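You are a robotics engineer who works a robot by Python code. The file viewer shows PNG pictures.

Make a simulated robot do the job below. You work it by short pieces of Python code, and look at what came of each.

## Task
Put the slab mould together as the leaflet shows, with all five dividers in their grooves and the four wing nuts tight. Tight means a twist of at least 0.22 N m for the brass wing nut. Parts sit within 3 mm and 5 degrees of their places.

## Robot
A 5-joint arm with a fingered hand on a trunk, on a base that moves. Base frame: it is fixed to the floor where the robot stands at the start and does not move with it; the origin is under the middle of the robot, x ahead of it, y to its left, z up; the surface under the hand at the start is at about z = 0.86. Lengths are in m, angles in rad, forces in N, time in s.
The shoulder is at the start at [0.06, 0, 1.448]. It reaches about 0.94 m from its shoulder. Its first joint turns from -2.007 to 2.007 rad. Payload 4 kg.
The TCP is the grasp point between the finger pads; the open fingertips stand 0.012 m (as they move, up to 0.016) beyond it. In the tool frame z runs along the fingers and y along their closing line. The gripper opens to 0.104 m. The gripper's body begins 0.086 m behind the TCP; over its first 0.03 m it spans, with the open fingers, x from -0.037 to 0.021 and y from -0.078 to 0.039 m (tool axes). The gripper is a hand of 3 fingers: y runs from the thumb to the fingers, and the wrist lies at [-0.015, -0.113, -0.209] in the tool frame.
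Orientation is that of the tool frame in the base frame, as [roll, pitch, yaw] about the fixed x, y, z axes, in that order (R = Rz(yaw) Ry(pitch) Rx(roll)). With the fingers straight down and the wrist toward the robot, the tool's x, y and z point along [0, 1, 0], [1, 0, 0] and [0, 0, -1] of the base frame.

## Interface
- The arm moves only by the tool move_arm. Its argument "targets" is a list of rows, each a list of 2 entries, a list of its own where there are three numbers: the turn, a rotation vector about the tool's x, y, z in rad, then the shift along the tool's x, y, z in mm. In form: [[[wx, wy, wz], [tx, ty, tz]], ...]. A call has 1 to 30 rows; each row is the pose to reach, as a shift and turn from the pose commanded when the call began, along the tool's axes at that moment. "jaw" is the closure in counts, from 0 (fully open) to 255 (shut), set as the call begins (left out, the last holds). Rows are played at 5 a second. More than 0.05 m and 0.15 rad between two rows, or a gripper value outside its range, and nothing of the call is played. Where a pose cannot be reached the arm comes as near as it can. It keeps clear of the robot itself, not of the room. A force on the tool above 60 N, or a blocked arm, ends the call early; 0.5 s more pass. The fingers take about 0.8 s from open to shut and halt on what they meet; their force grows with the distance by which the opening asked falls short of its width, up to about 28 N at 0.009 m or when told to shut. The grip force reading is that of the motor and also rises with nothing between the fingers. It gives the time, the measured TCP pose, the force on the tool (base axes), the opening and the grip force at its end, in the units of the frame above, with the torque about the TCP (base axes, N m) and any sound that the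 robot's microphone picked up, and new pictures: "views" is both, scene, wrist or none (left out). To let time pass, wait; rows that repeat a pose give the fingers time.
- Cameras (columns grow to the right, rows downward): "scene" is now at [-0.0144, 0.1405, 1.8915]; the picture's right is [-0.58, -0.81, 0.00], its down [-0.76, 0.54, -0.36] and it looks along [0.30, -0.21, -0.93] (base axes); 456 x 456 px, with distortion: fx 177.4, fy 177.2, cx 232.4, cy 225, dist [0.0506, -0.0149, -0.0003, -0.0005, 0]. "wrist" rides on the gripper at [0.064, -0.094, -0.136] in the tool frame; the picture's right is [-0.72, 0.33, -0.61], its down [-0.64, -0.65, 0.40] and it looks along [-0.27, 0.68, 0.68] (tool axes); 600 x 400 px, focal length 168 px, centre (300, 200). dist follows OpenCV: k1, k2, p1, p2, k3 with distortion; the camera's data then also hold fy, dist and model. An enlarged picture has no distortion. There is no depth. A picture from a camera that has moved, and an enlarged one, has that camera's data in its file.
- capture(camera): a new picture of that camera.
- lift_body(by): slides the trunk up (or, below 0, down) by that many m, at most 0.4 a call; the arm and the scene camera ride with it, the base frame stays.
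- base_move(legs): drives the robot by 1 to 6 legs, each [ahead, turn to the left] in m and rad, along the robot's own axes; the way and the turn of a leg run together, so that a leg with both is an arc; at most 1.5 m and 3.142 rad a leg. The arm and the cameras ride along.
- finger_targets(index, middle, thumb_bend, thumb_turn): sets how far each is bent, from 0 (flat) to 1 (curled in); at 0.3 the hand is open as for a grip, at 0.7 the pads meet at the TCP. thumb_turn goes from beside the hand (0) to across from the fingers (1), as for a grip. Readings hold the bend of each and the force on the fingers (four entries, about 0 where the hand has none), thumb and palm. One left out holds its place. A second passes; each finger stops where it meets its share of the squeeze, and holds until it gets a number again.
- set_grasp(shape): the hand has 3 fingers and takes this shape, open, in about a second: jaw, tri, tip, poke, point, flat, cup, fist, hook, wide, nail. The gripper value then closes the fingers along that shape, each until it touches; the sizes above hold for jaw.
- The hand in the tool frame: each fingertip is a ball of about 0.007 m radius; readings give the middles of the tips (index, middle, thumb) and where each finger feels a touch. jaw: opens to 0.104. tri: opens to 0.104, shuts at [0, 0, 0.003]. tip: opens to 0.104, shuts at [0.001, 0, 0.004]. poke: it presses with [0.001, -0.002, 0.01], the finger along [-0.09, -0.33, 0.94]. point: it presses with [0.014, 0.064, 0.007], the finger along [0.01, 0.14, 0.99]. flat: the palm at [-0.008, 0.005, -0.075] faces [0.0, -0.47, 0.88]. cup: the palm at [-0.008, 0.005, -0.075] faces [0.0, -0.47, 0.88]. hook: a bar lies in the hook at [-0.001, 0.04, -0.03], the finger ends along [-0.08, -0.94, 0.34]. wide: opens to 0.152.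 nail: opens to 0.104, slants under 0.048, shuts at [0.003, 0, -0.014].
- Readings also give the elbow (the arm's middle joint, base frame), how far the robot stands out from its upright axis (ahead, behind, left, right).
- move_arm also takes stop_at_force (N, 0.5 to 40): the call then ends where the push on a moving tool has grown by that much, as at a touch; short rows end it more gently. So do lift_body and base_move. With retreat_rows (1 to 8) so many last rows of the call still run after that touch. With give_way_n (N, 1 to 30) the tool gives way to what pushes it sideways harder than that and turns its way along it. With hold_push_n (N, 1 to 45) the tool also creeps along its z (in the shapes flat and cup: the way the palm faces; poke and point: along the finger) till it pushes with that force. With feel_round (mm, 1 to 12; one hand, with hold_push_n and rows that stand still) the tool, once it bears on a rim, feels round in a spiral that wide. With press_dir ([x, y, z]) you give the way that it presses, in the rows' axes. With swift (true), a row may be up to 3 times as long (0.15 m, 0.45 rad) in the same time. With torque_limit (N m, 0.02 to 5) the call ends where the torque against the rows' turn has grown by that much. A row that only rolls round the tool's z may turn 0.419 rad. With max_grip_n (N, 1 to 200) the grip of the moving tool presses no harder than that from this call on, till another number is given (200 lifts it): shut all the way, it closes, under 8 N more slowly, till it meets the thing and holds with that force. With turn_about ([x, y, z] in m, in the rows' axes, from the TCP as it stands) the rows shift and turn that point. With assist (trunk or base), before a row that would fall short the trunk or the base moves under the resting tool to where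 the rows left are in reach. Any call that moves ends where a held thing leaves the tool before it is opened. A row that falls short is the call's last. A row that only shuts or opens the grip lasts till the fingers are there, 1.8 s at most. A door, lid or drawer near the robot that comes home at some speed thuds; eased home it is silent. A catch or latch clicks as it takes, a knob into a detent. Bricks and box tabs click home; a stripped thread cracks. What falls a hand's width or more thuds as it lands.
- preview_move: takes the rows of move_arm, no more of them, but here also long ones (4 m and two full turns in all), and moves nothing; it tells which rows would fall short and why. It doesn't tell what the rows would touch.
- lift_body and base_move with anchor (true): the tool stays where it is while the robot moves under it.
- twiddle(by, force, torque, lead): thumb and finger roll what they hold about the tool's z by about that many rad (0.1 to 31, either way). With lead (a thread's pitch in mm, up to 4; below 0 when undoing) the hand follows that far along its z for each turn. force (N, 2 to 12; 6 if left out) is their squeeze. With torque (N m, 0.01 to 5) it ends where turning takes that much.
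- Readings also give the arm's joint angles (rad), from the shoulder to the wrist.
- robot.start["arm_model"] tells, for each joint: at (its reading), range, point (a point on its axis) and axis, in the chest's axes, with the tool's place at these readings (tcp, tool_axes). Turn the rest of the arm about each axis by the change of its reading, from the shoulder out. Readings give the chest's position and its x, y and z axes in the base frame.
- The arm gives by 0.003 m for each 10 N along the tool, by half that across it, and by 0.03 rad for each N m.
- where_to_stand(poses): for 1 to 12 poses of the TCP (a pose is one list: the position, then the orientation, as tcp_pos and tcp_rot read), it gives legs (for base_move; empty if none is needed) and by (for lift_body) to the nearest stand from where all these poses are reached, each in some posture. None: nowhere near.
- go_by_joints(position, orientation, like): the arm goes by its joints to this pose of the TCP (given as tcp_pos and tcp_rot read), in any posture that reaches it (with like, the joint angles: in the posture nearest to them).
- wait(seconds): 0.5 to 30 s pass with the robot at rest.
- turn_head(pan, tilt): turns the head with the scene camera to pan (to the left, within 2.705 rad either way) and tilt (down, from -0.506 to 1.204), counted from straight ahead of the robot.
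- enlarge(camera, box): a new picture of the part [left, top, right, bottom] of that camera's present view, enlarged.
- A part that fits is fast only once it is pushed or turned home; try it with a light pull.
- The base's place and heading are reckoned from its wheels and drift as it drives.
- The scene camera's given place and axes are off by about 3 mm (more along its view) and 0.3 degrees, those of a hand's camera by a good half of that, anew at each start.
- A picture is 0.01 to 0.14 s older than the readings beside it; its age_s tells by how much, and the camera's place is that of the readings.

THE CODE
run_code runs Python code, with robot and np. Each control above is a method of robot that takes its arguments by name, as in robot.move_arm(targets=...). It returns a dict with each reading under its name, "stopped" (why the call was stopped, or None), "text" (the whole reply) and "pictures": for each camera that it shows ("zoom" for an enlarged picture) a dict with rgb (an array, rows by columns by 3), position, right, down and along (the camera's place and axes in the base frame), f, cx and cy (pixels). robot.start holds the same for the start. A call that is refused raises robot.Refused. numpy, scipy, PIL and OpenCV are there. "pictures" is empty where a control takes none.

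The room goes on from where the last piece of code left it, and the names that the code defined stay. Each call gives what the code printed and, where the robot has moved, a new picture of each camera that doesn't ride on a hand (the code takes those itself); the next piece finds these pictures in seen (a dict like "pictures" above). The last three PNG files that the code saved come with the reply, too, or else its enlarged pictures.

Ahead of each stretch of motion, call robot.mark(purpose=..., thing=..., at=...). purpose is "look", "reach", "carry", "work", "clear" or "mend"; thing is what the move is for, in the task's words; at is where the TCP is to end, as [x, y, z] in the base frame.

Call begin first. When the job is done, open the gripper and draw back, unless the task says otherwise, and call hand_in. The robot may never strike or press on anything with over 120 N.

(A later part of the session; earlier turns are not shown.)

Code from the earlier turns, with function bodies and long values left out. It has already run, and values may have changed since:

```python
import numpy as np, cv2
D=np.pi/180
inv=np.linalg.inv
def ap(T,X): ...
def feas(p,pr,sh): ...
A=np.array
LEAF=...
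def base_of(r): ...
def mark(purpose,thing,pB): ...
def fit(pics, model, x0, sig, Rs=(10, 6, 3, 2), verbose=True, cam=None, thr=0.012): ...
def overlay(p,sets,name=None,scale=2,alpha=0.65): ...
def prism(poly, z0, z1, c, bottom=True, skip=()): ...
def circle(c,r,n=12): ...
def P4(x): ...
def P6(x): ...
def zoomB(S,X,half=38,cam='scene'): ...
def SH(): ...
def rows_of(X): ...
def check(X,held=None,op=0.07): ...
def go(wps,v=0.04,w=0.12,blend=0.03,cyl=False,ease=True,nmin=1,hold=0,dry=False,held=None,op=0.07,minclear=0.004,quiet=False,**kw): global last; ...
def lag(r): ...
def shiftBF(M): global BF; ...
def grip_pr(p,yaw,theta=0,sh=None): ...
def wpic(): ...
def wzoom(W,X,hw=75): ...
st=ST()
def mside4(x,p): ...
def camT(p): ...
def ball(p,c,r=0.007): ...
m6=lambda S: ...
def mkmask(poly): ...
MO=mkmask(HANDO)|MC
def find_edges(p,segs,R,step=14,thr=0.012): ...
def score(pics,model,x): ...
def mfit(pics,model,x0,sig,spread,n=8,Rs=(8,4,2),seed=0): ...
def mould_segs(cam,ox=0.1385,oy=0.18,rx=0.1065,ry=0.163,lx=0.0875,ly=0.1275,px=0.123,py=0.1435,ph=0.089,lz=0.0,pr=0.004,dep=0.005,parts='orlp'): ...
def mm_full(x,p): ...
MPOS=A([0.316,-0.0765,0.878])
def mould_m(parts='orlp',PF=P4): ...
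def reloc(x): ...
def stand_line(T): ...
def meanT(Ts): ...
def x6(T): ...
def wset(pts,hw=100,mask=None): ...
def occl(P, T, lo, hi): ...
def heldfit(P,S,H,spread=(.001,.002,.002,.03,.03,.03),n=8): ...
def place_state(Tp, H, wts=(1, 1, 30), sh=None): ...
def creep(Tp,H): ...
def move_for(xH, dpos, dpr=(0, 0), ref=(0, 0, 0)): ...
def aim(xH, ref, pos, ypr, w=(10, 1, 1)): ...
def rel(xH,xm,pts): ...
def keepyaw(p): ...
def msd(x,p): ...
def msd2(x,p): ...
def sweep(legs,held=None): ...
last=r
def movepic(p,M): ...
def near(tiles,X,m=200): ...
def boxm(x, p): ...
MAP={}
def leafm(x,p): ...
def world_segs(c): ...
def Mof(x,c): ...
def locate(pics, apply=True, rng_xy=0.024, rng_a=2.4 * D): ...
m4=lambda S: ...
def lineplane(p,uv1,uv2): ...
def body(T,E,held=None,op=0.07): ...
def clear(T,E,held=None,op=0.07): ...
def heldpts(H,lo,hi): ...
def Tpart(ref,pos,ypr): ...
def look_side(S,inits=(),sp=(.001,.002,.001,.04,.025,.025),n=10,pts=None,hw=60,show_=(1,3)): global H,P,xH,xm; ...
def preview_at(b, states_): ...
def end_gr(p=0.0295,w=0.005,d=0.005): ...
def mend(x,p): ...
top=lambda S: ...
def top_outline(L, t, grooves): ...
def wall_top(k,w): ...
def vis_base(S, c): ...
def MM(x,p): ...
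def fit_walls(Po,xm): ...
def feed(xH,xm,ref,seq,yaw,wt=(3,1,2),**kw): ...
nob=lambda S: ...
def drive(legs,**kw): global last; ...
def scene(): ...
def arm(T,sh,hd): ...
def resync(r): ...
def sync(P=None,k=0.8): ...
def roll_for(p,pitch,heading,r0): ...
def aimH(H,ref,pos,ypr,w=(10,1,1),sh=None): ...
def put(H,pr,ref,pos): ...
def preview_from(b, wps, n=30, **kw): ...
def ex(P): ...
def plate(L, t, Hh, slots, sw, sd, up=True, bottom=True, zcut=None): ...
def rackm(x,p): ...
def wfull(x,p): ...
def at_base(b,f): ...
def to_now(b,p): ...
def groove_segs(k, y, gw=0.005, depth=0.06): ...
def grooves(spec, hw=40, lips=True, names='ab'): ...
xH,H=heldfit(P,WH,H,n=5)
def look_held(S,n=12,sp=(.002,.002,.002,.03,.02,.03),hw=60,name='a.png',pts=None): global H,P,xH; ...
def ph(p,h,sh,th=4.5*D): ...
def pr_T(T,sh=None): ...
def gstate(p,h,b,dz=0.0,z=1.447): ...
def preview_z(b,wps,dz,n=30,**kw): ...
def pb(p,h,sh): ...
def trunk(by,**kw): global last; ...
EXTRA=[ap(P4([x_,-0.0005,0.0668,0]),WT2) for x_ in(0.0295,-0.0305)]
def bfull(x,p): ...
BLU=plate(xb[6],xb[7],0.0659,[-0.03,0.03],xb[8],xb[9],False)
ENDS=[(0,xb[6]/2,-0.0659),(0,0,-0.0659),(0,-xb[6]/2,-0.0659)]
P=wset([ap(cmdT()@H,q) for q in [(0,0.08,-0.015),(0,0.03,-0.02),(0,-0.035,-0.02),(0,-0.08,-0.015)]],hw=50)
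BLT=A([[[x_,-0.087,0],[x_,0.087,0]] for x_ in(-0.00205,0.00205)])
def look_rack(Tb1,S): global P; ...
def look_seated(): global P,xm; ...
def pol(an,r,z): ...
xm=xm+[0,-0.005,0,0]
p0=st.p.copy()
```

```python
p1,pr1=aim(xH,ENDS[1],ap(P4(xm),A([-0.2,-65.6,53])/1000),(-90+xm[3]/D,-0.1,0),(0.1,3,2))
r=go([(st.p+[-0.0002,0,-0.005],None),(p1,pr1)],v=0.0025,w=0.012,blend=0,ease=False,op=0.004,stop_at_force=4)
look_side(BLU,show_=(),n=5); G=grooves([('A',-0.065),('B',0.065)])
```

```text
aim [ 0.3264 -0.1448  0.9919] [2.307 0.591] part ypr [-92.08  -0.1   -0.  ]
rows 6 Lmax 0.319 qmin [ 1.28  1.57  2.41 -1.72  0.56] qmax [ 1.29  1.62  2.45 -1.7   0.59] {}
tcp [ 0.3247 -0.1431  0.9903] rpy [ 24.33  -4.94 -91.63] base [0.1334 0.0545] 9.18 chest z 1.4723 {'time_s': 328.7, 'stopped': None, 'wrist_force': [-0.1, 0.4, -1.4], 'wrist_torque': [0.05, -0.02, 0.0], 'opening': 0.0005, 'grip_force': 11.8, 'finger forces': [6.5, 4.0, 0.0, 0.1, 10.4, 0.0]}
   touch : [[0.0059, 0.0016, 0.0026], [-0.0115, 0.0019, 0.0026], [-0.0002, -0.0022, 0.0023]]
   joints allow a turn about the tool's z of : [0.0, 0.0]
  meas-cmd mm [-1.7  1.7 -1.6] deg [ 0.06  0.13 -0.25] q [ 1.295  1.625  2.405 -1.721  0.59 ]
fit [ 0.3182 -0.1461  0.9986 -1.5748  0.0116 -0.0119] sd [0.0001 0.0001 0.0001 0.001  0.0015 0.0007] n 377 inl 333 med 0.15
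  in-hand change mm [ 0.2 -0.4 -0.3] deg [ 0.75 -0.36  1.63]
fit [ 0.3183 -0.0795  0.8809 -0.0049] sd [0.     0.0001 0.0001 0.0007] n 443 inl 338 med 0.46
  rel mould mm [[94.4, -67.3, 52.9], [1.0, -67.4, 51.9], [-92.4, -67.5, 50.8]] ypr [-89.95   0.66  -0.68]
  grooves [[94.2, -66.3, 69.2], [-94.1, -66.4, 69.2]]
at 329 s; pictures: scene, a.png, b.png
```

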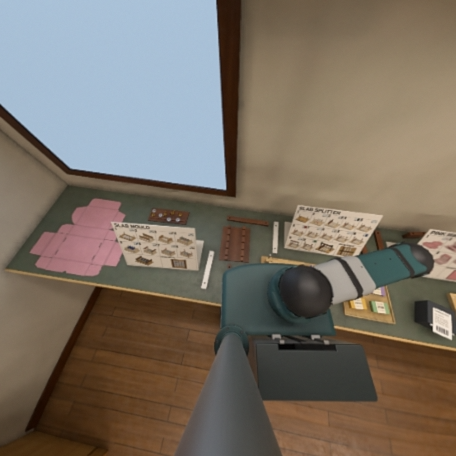

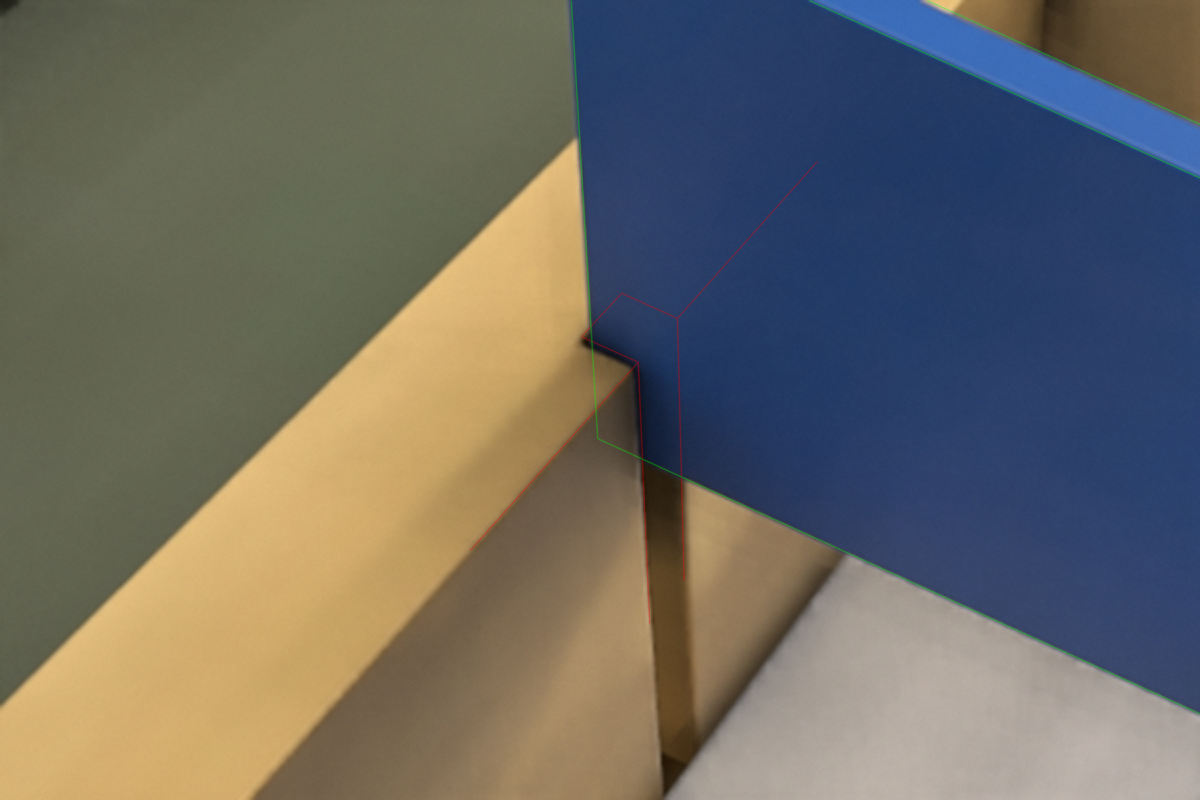

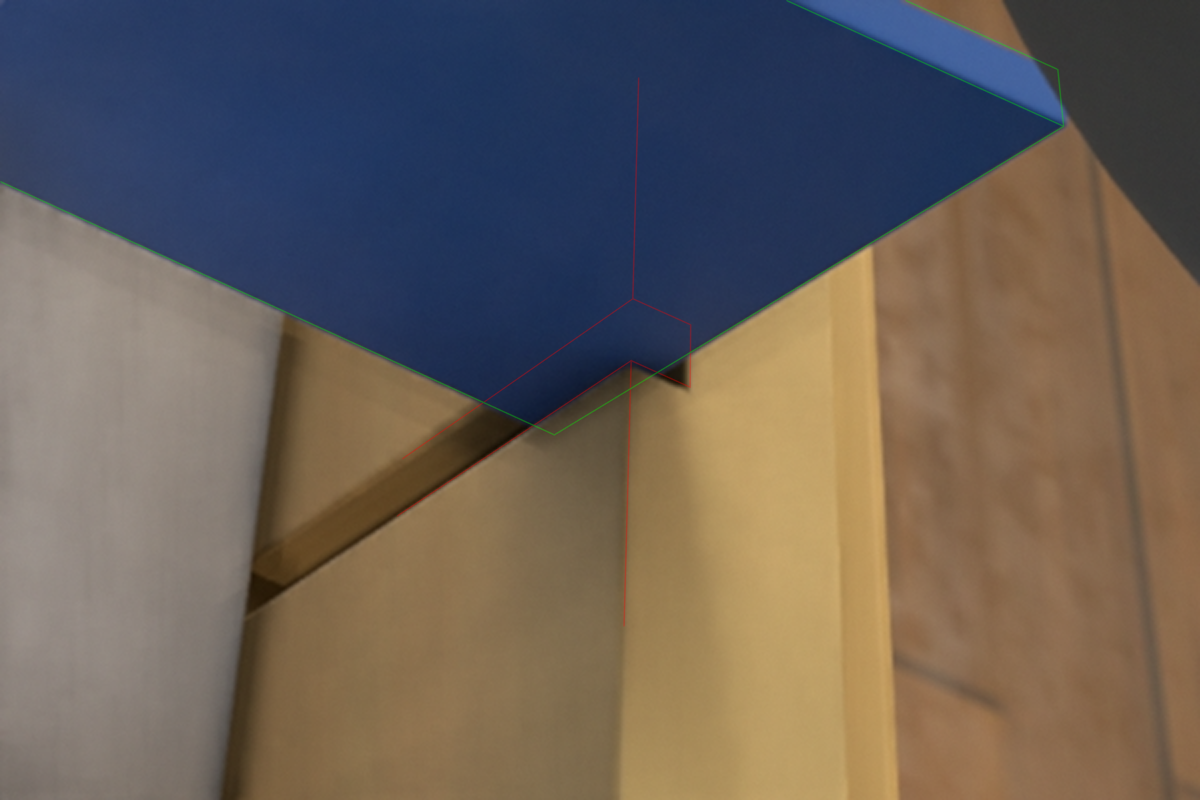

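```python
p0=st.p.copy(); mark('work','blue divider',p0+[0,0,-0.053])
r=go([(p0+[-0.0005,0,-0.013],None),(p0+[-0.0004,0,-0.056],None)],v=0.0045,blend=0,ease=False,op=0.004,stop_at_force=6)
look_seated()
```

```text
rows 13 Lmax 0.373 qmin [ 1.29  1.63  2.23 -1.72  0.59] qmax [ 1.29  1.76  2.4  -1.68  0.59] {}
tcp [ 0.3232 -0.144   0.9367] rpy [ 24.34  -5.05 -91.62] base [0.1333 0.0546] 9.19 chest z 1.4723 {'time_s': 332.2, 'stopped': "stopped in row 13: the force on the tool changed by as much as was asked; the commanded pose now lies on the row's line, as far along as the tool got", 'wrist_force': [-1.0, 0.6, 1.8], 'wrist_torque': [0.01, 0.04, 0.01], 'opening': 0.0005, 'grip_force': 11.8, 'finger forces': [7.0, 4.5, 0.1, 0.0, 11.0, 0.0]}
   touch : [[0.0067, 0.0015, 0.0031], [-0.0115, 0.0019, 0.0027], [-0.0002, -0.0025, 0.0031]]
   joints allow a turn about the tool's z of : [0.0, 0.0]
   stopped in row 13 : the force on the tool changed by as much as was asked; the commanded pose now lies on the row's line, as far along as the tool got
  meas-cmd mm [0. 0. 0.] deg [ 0.04 -0.08  0.13] q [ 1.297  1.758  2.232 -1.682  0.588]
fit [ 0.3187 -0.0792  0.8789 -0.0008] sd [0.0001 0.0001 0.0002 0.0013] n 151 inl 137 med 0.34
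  rel mould mm [[93.7, -67.6, -0.1], [0.3, -67.2, -1.1], [-93.1, -66.9, -2.1]] ypr [-90.24   0.62  -0.62]
at 332 s; pictures: scene, a.png, b.png, c.png
```

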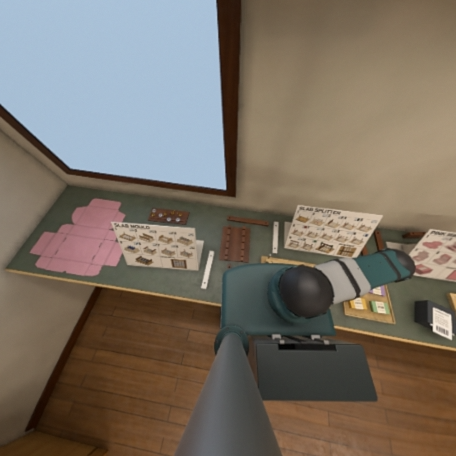

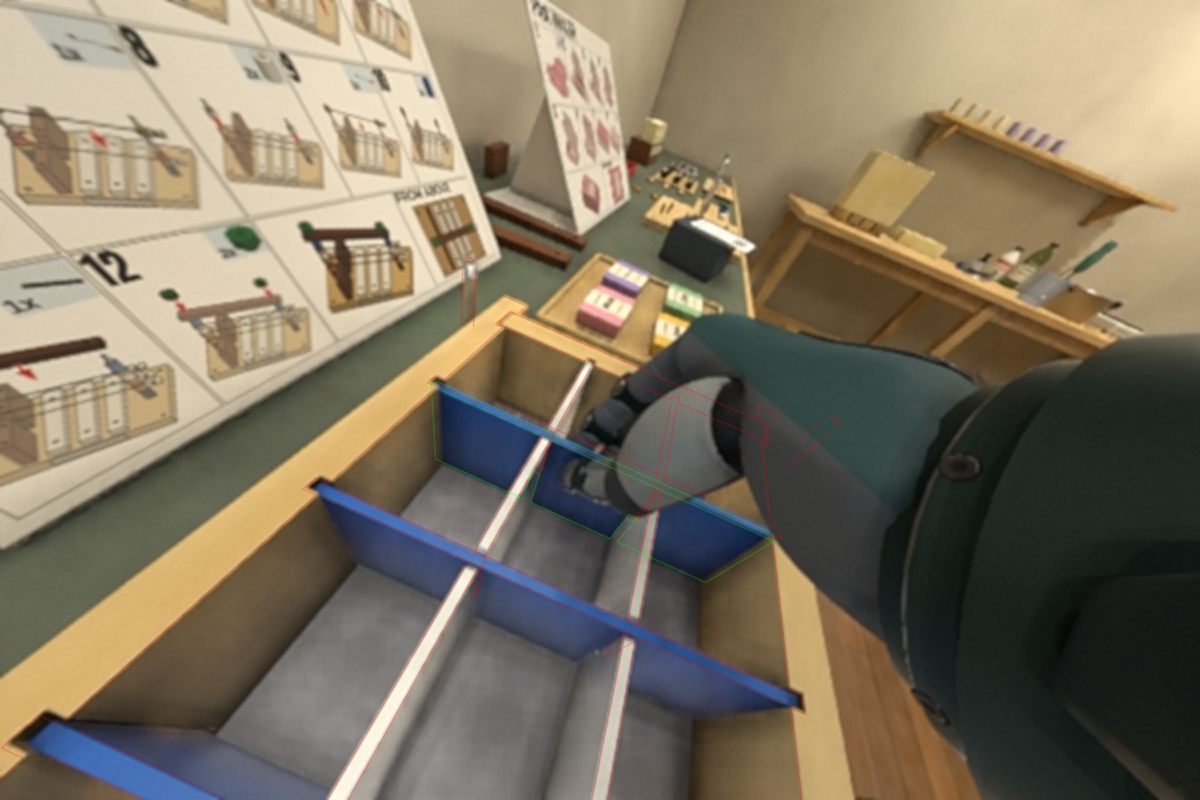

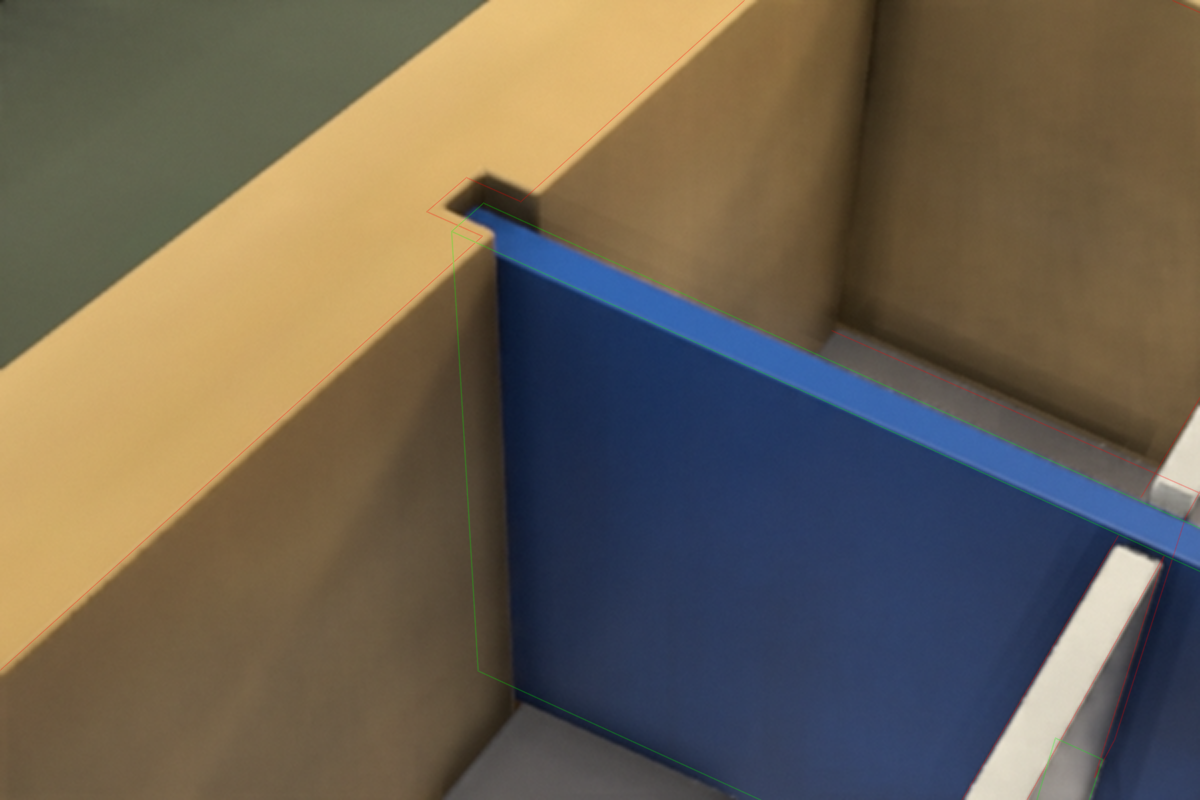

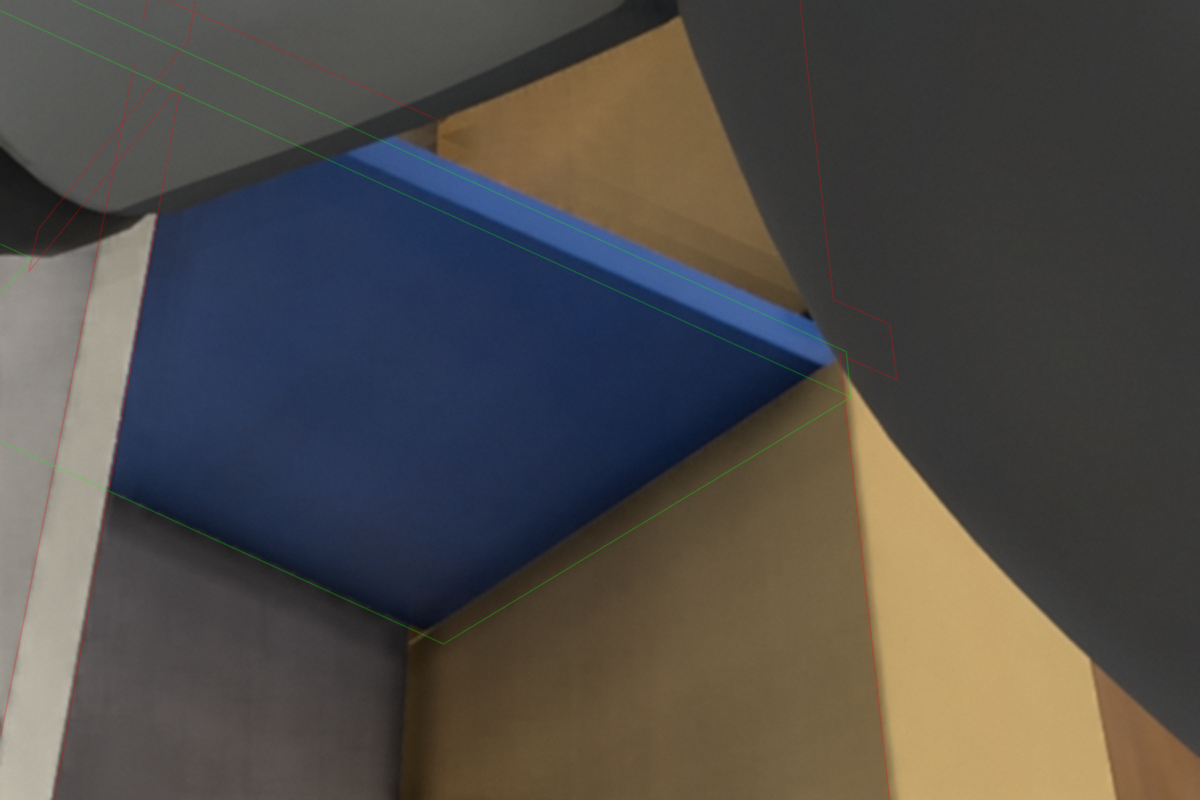

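```python
sync(P,0.5); M=reloc(xm); xm=A([*MPOS,0.0]); st.base=base_of(last)
EXTRA.append(ap(P4([-0.0003,-0.0658,0.0668,np.pi/2]),BLT))
W=wpic(); z=wzoom(W,A([0.58,-0.66,0.92]),40); overlay(z,[world_segs(z['position'])],'a.png',alpha=0.4)
S=scene(); z2=zoomB(S,A([0.6,-0.65,0.92]),30); overlay(z2,[world_segs(z2['position'])],'b.png',alpha=0.4)
z3=zoomB(S,A([0.5,0.5,0.92]),45); overlay(z3,[world_segs(z3['position'])],'c.png',alpha=0.4); print(LEAF)
```

```text
sync mm [ 0.1 -1.  -0.1]
{'mould leaflet': (array([0.3087, 0.4614, 0.8675]), array([-0.0305,  0.4189,  0.    ]), array([0.1607, 0.0117, 0.2495])), 'splitter leaflet': (array([ 0.5419, -0.4549,  0.8635]), array([-0.0007,  0.42  ,  0.    ]), array([0.145 , 0.0002, 0.2592])), 'mailer leaflet': (array([ 0.4885, -1.0704,  0.8688]), array([0.0027, 0.42  , 0.    ]), array([ 0.1519, -0.001 ,  0.2552]))}
at 332 s; pictures: a.png, b.png, c.png
```

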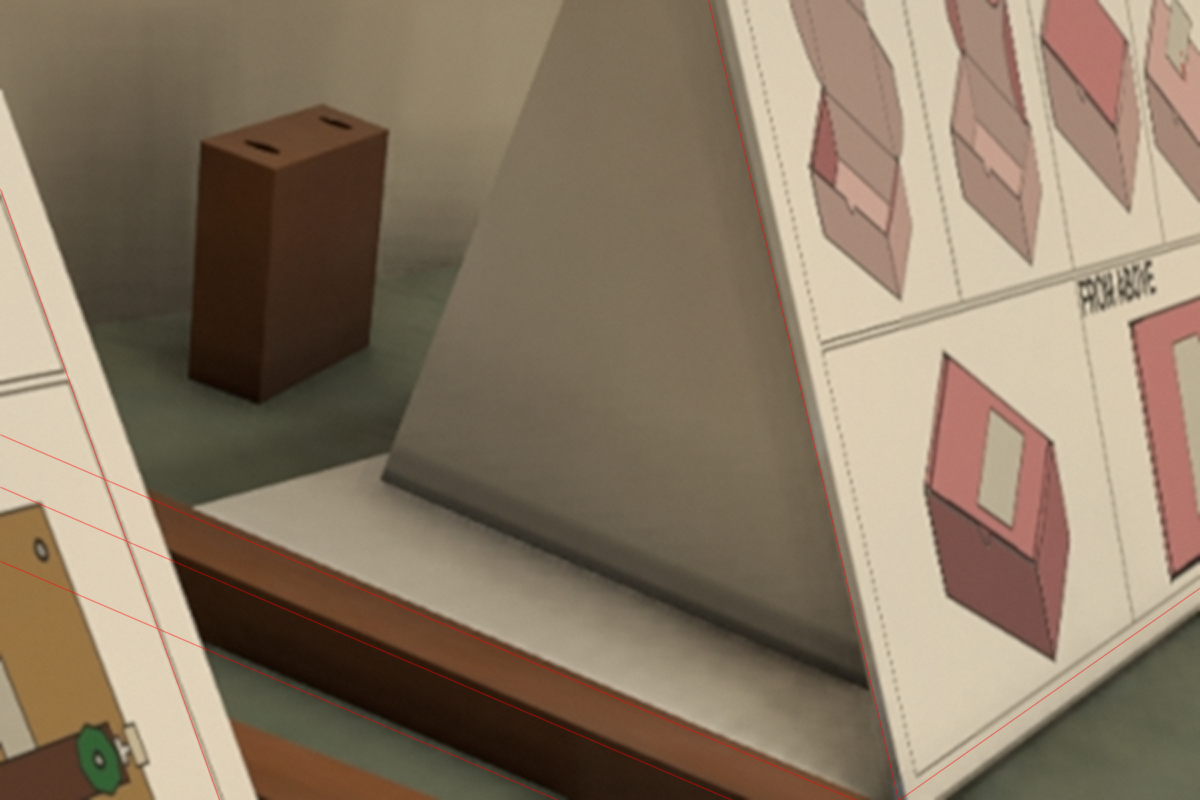

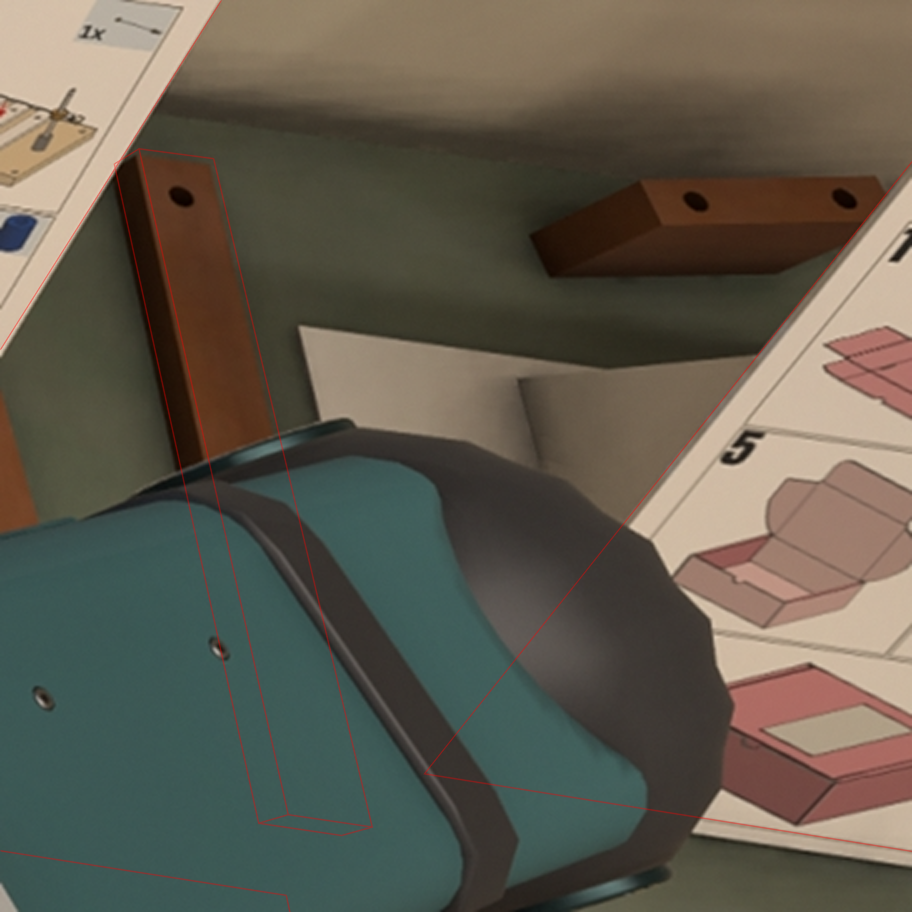

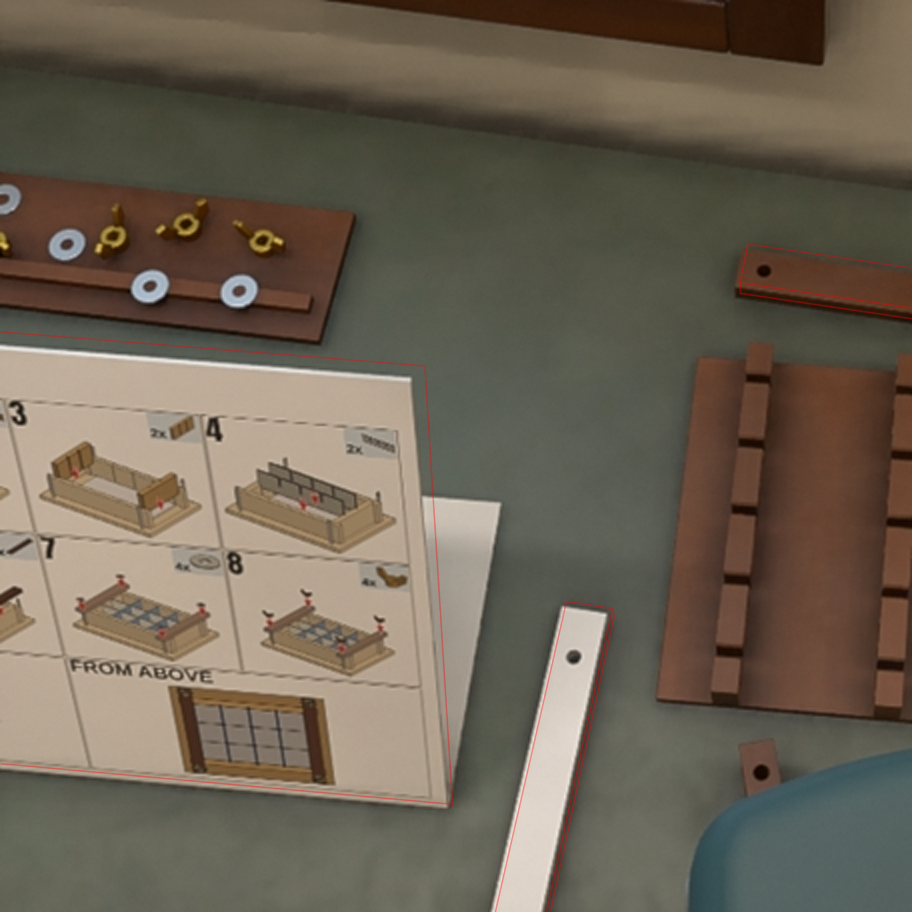

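```python
B3=A([0.6045,-0.6052,0.868]); sh=SH(); shl=sh-[0,0,0.18]
pr3,phi=grip_pr(B3,-90*D+MAP['bar3'][3],4.5*D,shl); print(pr3,phi/D)
for p in ([0.57,-0.55,0.94],[0.595,-0.585,0.915],[0.602,-0.602,0.895],B3):
    T=feas(A(p),pr3,shl); q,E,L=arm(T,shl,st.base[2]); print(p,q.round(2),round(L,3),{k:round(v,3) for k,v in clear(T,E,None,0.044).items()})
for dz in (0,0.06,0.12,0.18):
    T=feas(A([0.57,-0.55,0.94+dz]),pr3,shl+[0,0,dz]); q,E,L=arm(T,shl+[0,0,dz],st.base[2]); print(dz,{k:round(v,3) for k,v in clear(T,E,None,0.104).items()})
go([(st.p+[0,0,0.06],None),(A([0.37,-0.22,1.04]),pr3),(A([0.57,-0.55,1.12]),pr3)],v=0.045,blend=0.025,op=0.02,dry=True)
preview_z(st.base,[(A([0.37,-0.22,1.22]),pr3),(A([0.57,-0.55,1.3]),pr3),(B3+[0,0,0.36],pr3)],0.18)
```

```text
[2.2958 0.6455] 26.85015485534535
[0.57, -0.55, 0.94] [ 1.23  1.19  1.35 -0.25  0.65] 0.589 {'mould leaflet': np.float64(0.708), 'splitter leaflet': np.float64(0.05), 'mailer leaflet': np.float64(0.041), 'wall': np.float64(0.189), 'frame': np.float64(0.647)}
[0.595, -0.585, 0.915] [ 1.22  1.36  1.05 -0.12  0.65] 0.638 {'mould leaflet': np.float64(0.696), 'splitter leaflet': np.float64(0.038), 'mailer leaflet': np.float64(0.024), 'wall': np.float64(0.164), 'frame': np.float64(0.649)}
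[0.602, -0.602, 0.895] [ 1.22  1.48  0.86 -0.05  0.65] 0.661 {'mould leaflet': np.float64(0.688), 'splitter leaflet': np.float64(0.036), 'mailer leaflet': np.float64(0.014), 'wall': np.float64(0.157), 'frame': np.float64(0.651)}
[ 0.6045 -0.6052  0.868 ] [ 1.22  1.58  0.73 -0.02  0.65] 0.675 {'mould leaflet': np.float64(0.679), 'splitter leaflet': np.float64(0.03), 'mailer leaflet': np.float64(0.018), 'wall': np.float64(0.155), 'frame': np.float64(0.65)}
0 {'mould leaflet': np.float64(0.708), 'splitter leaflet': np.float64(0.029), 'mailer leaflet': np.float64(0.03), 'wall': np.float64(0.189), 'frame': np.float64(0.647)}
0.06 {'mould leaflet': np.float64(0.731), 'splitter leaflet': np.float64(0.045), 'mailer leaflet': np.float64(0.03), 'wall': np.float64(0.189), 'frame': np.float64(0.647)}
0.12 {'mould leaflet': np.float64(0.758), 'splitter leaflet': np.float64(0.069), 'mailer leaflet': np.float64(0.042), 'wall': np.float64(0.189), 'frame': np.float64(0.647)}
0.18 {'mould leaflet': np.float64(0.788), 'splitter leaflet': np.float64(0.096), 'mailer leaflet': np.float64(0.063), 'wall': np.float64(0.189), 'frame': np.float64(0.647)}
rows 14 Lmax 0.589 qmin [ 1.23  1.07  1.35 -1.72  0.58] qmax [ 1.3   1.72  2.44 -0.25  0.65] {'mailer leaflet': 0.091}
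every row is in reach
fingertips at the last pose, as now bent (base frame): [[-0.068, -0.708, 1.118], [-0.08, -0.697, 1.109], [-0.063, -0.694, 1.115]]
rows 16 Lmax 0.675 qmin [ 1.22  1.07  0.73 -1.63  0.6 ] qmax [ 1.29  1.63  2.41 -0.02  0.65] {'splitter leaflet': 0.097, 'mailer leaflet': -0.005}
   every row is in reach
at 332 s; pictures: scene
```

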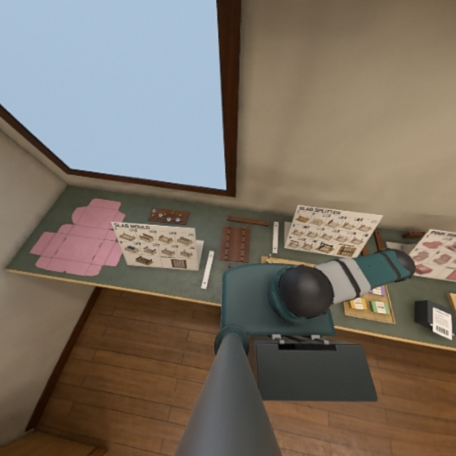

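```python
mark('clear','blue divider',st.p+[0,0,0.06])
r=go([(st.p,None)],nmin=2,jaw=206,quiet=True)
mark('reach','bar',B3)
r=go([(st.p+[0,0,0.06],None),(A([0.37,-0.22,1.04]),pr3),(A([0.57,-0.55,1.12]),pr3)],v=0.045,blend=0.025,op=0.02)
r=robot.set_grasp(shape='tip'); last=r; print(r['fingertips'],r['opening'],r['bend'])
r=trunk(-0.18)
r=go([(A([0.597,-0.592,0.908]),pr3)],v=0.02,op=0.046,jaw=142); print(r['fingertips'],r['opening'],r['bend'])
def bar_segs(c,L=0.2795,w=0.03,t=0.0127,hp=0.1222,hr=0.0045,bottom=True):
    # origin top centre, x across, y along; c: the camera in the bar's frame
    S=prism([(-w/2,-L/2),(w/2,-L/2),(w/2,L/2),(-w/2,L/2)],-t,0,c,bottom)
    return np.vstack([S,circle([0,hp,0],hr),circle([0,-hp,0],hr)])
def mbar(x,p,**k):
    T=P6(x[:6]) if len(x)>=6 else P4(x); return ap(T,bar_segs(ap(inv(T),p['position']),**k))
x0=A([0.6045,-0.6052,0.875,-np.pi/2+0.008])
P=wset([ap(P4(x0),q) for q in[(0,0.115,0),(0,0.04,0),(0,-0.05,0),(0,-0.115,0)]],hw=50,mask=MO)
for i,n in zip((0,1,4),'abc'): overlay(P[i],[mbar(x0,P[0]),world_segs(P[0]['position'])],n+'.png',alpha=0.35)
```

```text
rows 14 Lmax 0.589 qmin [ 1.23  1.07  1.35 -1.72  0.58] qmax [ 1.3   1.72  2.44 -0.25  0.65] {'mailer leaflet': 0.091}
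tcp [ 0.5731 -0.5486  1.117 ] rpy [ 26.94  -4.02 -89.73] base [0.1307 0.057 ] 9.23 chest z 1.4723 {'time_s': 336.7, 'stopped': None, 'wrist_force': [0.2, 0.5, -0.2], 'wrist_torque': [-0.04, -0.02, -0.01], 'opening': 0.0216, 'grip_force': 0.1, 'finger forces': [0.1, 0.0, 0.0, 0.1, 0.0, 0.1]}
   joints allow a turn about the tool's z of : [0.0, 0.0]
  meas-cmd mm [ 3.1  1.4 -3. ] deg [ 0.48 -0.09  0.07] q [ 1.22   1.199  1.339 -0.237  0.651]
[[0.0001, 0.0581, 0.0017], [-0.0091, -0.0045, -0.0459], [-0.0004, -0.0577, 0.0018]] 0.0968 [0.32, 0.92, 0.3, 0.97]
tcp [ 0.5717 -0.5478  0.9391] rpy [ 27.01  -4.17 -89.75] base [0.1301 0.057 ] 9.23 chest z 1.2936 {'time_s': 340.6, 'stopped': None, 'wrist_force': [0.5, 0.2, -0.3], 'opening': 0.0968}
  meas-cmd mm [ 1.7  2.2 -0.9] deg [ 0.33 -0.15  0.05] q [ 1.22   1.197  1.342 -0.241  0.651]
rows 5 Lmax 0.647 qmin [ 1.22  1.22  0.98 -0.23  0.65] qmax [ 1.22  1.41  1.31 -0.09  0.65] {'splitter leaflet': 0.037, 'mailer leaflet': 0.021}
tcp [ 0.6005 -0.5899  0.9078] rpy [ 26.96  -4.42 -89.48] base [0.1301 0.0569] 9.23 chest z 1.2937 {'time_s': 342.5, 'stopped': None, 'wrist_force': [0.3, 1.5, -0.4], 'wrist_torque': [0.01, 0.02, -0.01], 'opening': 0.0467, 'grip_force': 0.1, 'finger forces': [0.0, 0.0, 0.0, 0.1, 0.1, 0.1]}
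   joints allow a turn about the tool's z of : [0.0, 0.0]
  meas-cmd mm [ 3.5  2.1 -0.2] deg [ 0.08 -0.11  0.08] q [ 1.216  1.408  0.977 -0.089  0.651]
[[0.0004, 0.0297, 0.0048], [-0.0095, -0.0034, -0.0469], [-0.0001, -0.0315, 0.0025]] 0.0467 [0.52, 0.93, 0.51, 1.0]
at 343 s; pictures: scene, a.png, b.png, c.png
```

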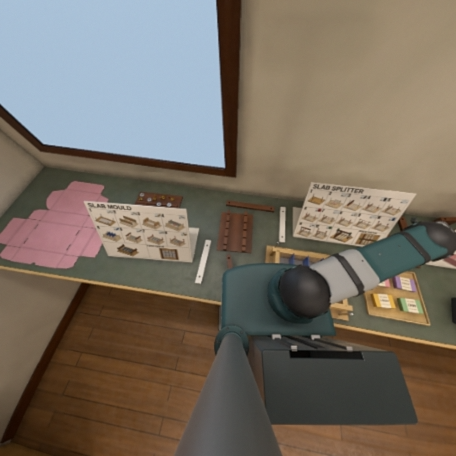

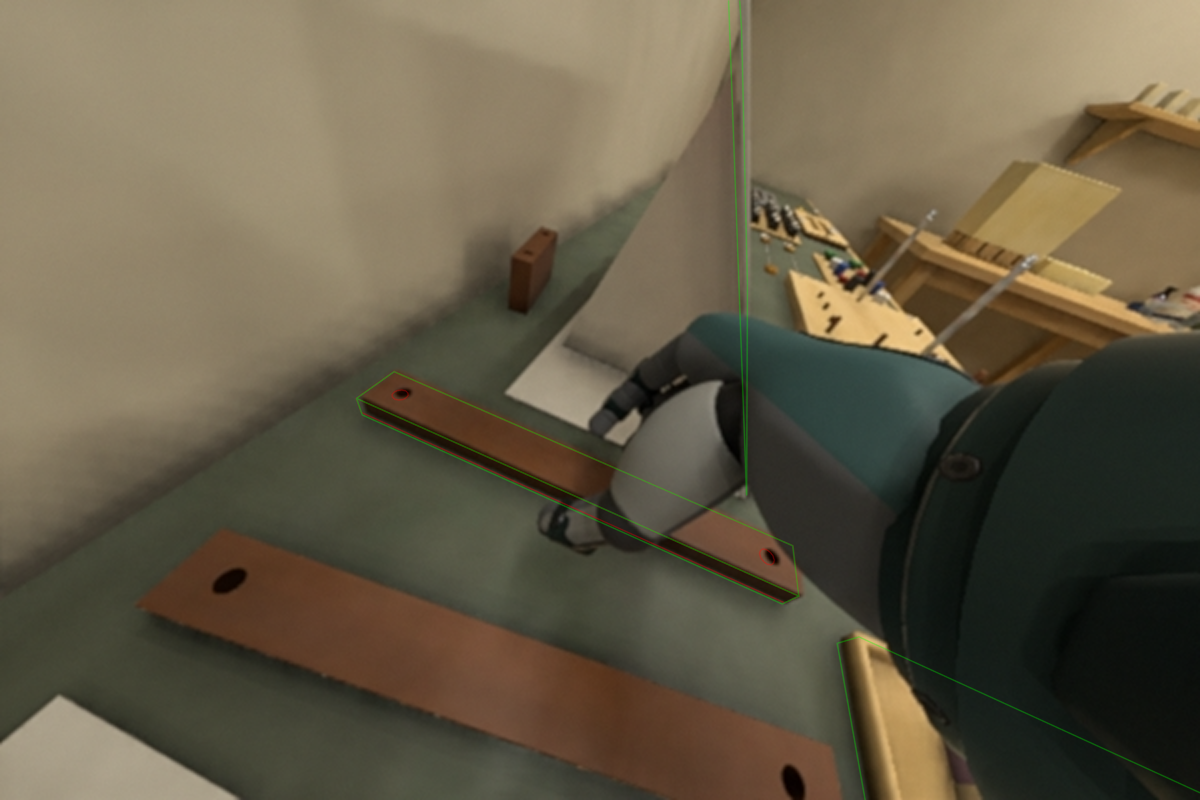

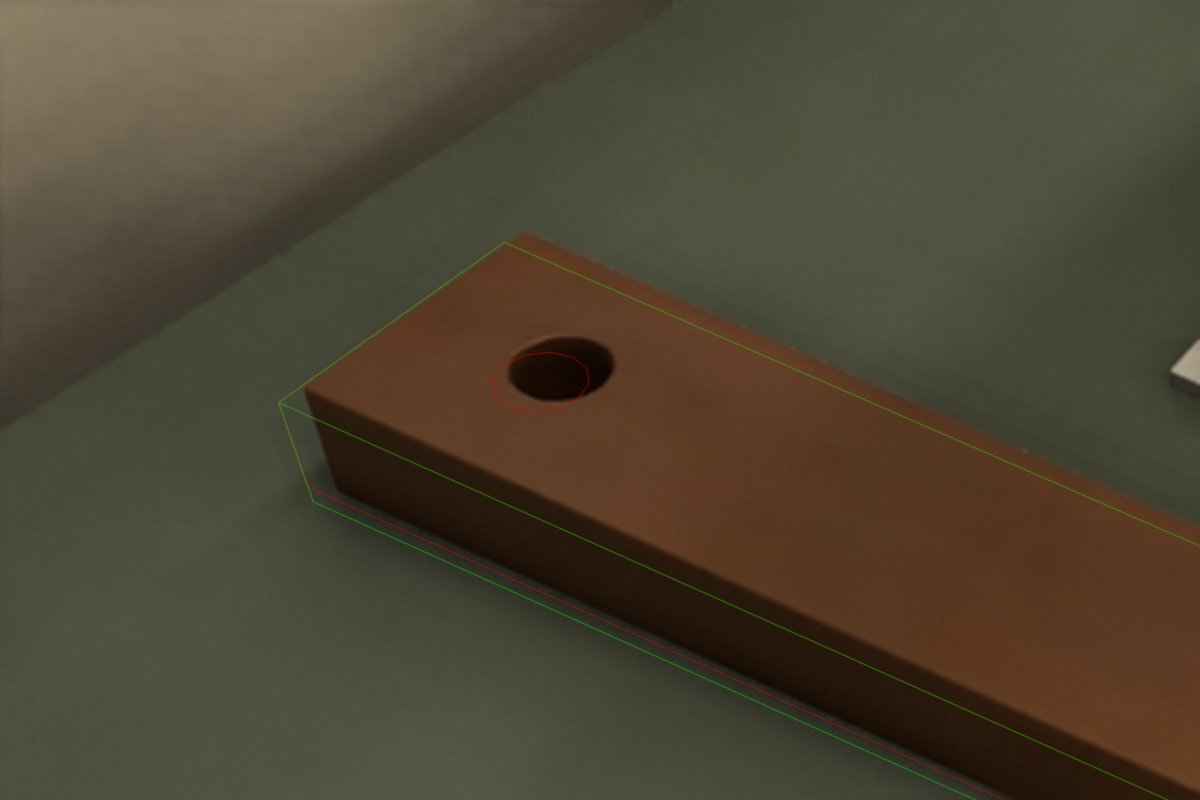

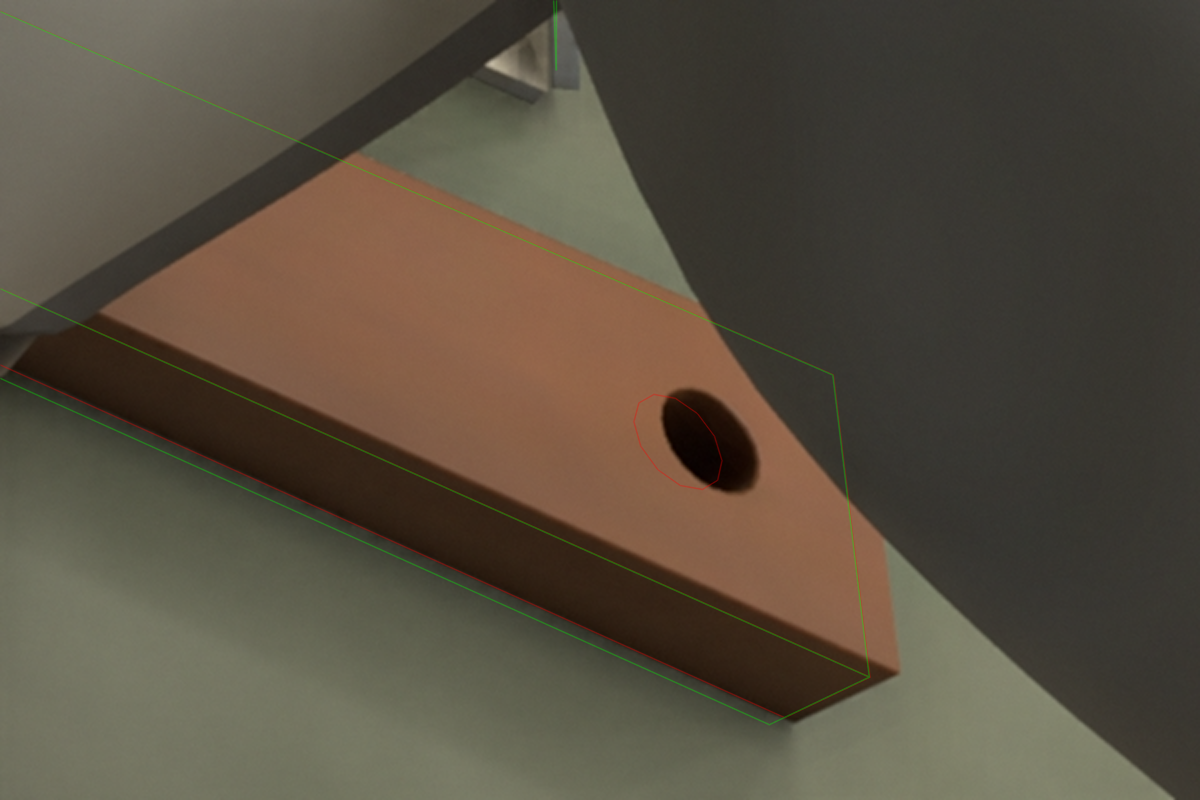

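```python
MT=MO.copy(); cv2.fillPoly(MT,[np.round(A([(530,500),(600,480),(760,470),(760,510),(660,556),(600,562),(535,535)])/2).astype(np.int32)],1)
for p in P: p['mask']=MT
def mbf(x,p): return mbar(x[:4],p,L=x[4],w=x[5],t=x[6],hr=x[7])
xb=fit(P,mbf,np.r_[x0,0.2795,0.03,0.015,0.0047],[.01,.01,.005,.02,.003,.002,.003,.001],(16,10,5,3,2)); print((xb*1000).round(2))
for i,n in zip((1,4),'ab'): overlay(P[i],[mbf(xb,P[0])],n+'.png',alpha=0.35)
print(robot.wait(seconds=0.5)['mean force'] if False else '')
```

```text
fit [ 0.6026 -0.6058  0.8771 -1.5664  0.2788  0.0296  0.0154  0.0049] sd [0.     0.0001 0.0001 0.0002 0.0002 0.0001 0.0001 0.0001] n 265 inl 261 med 0.15
[  602.59  -605.78   877.1  -1566.41   278.78    29.57    15.43     4.86]
at 343 s; pictures: a.png, b.png
```

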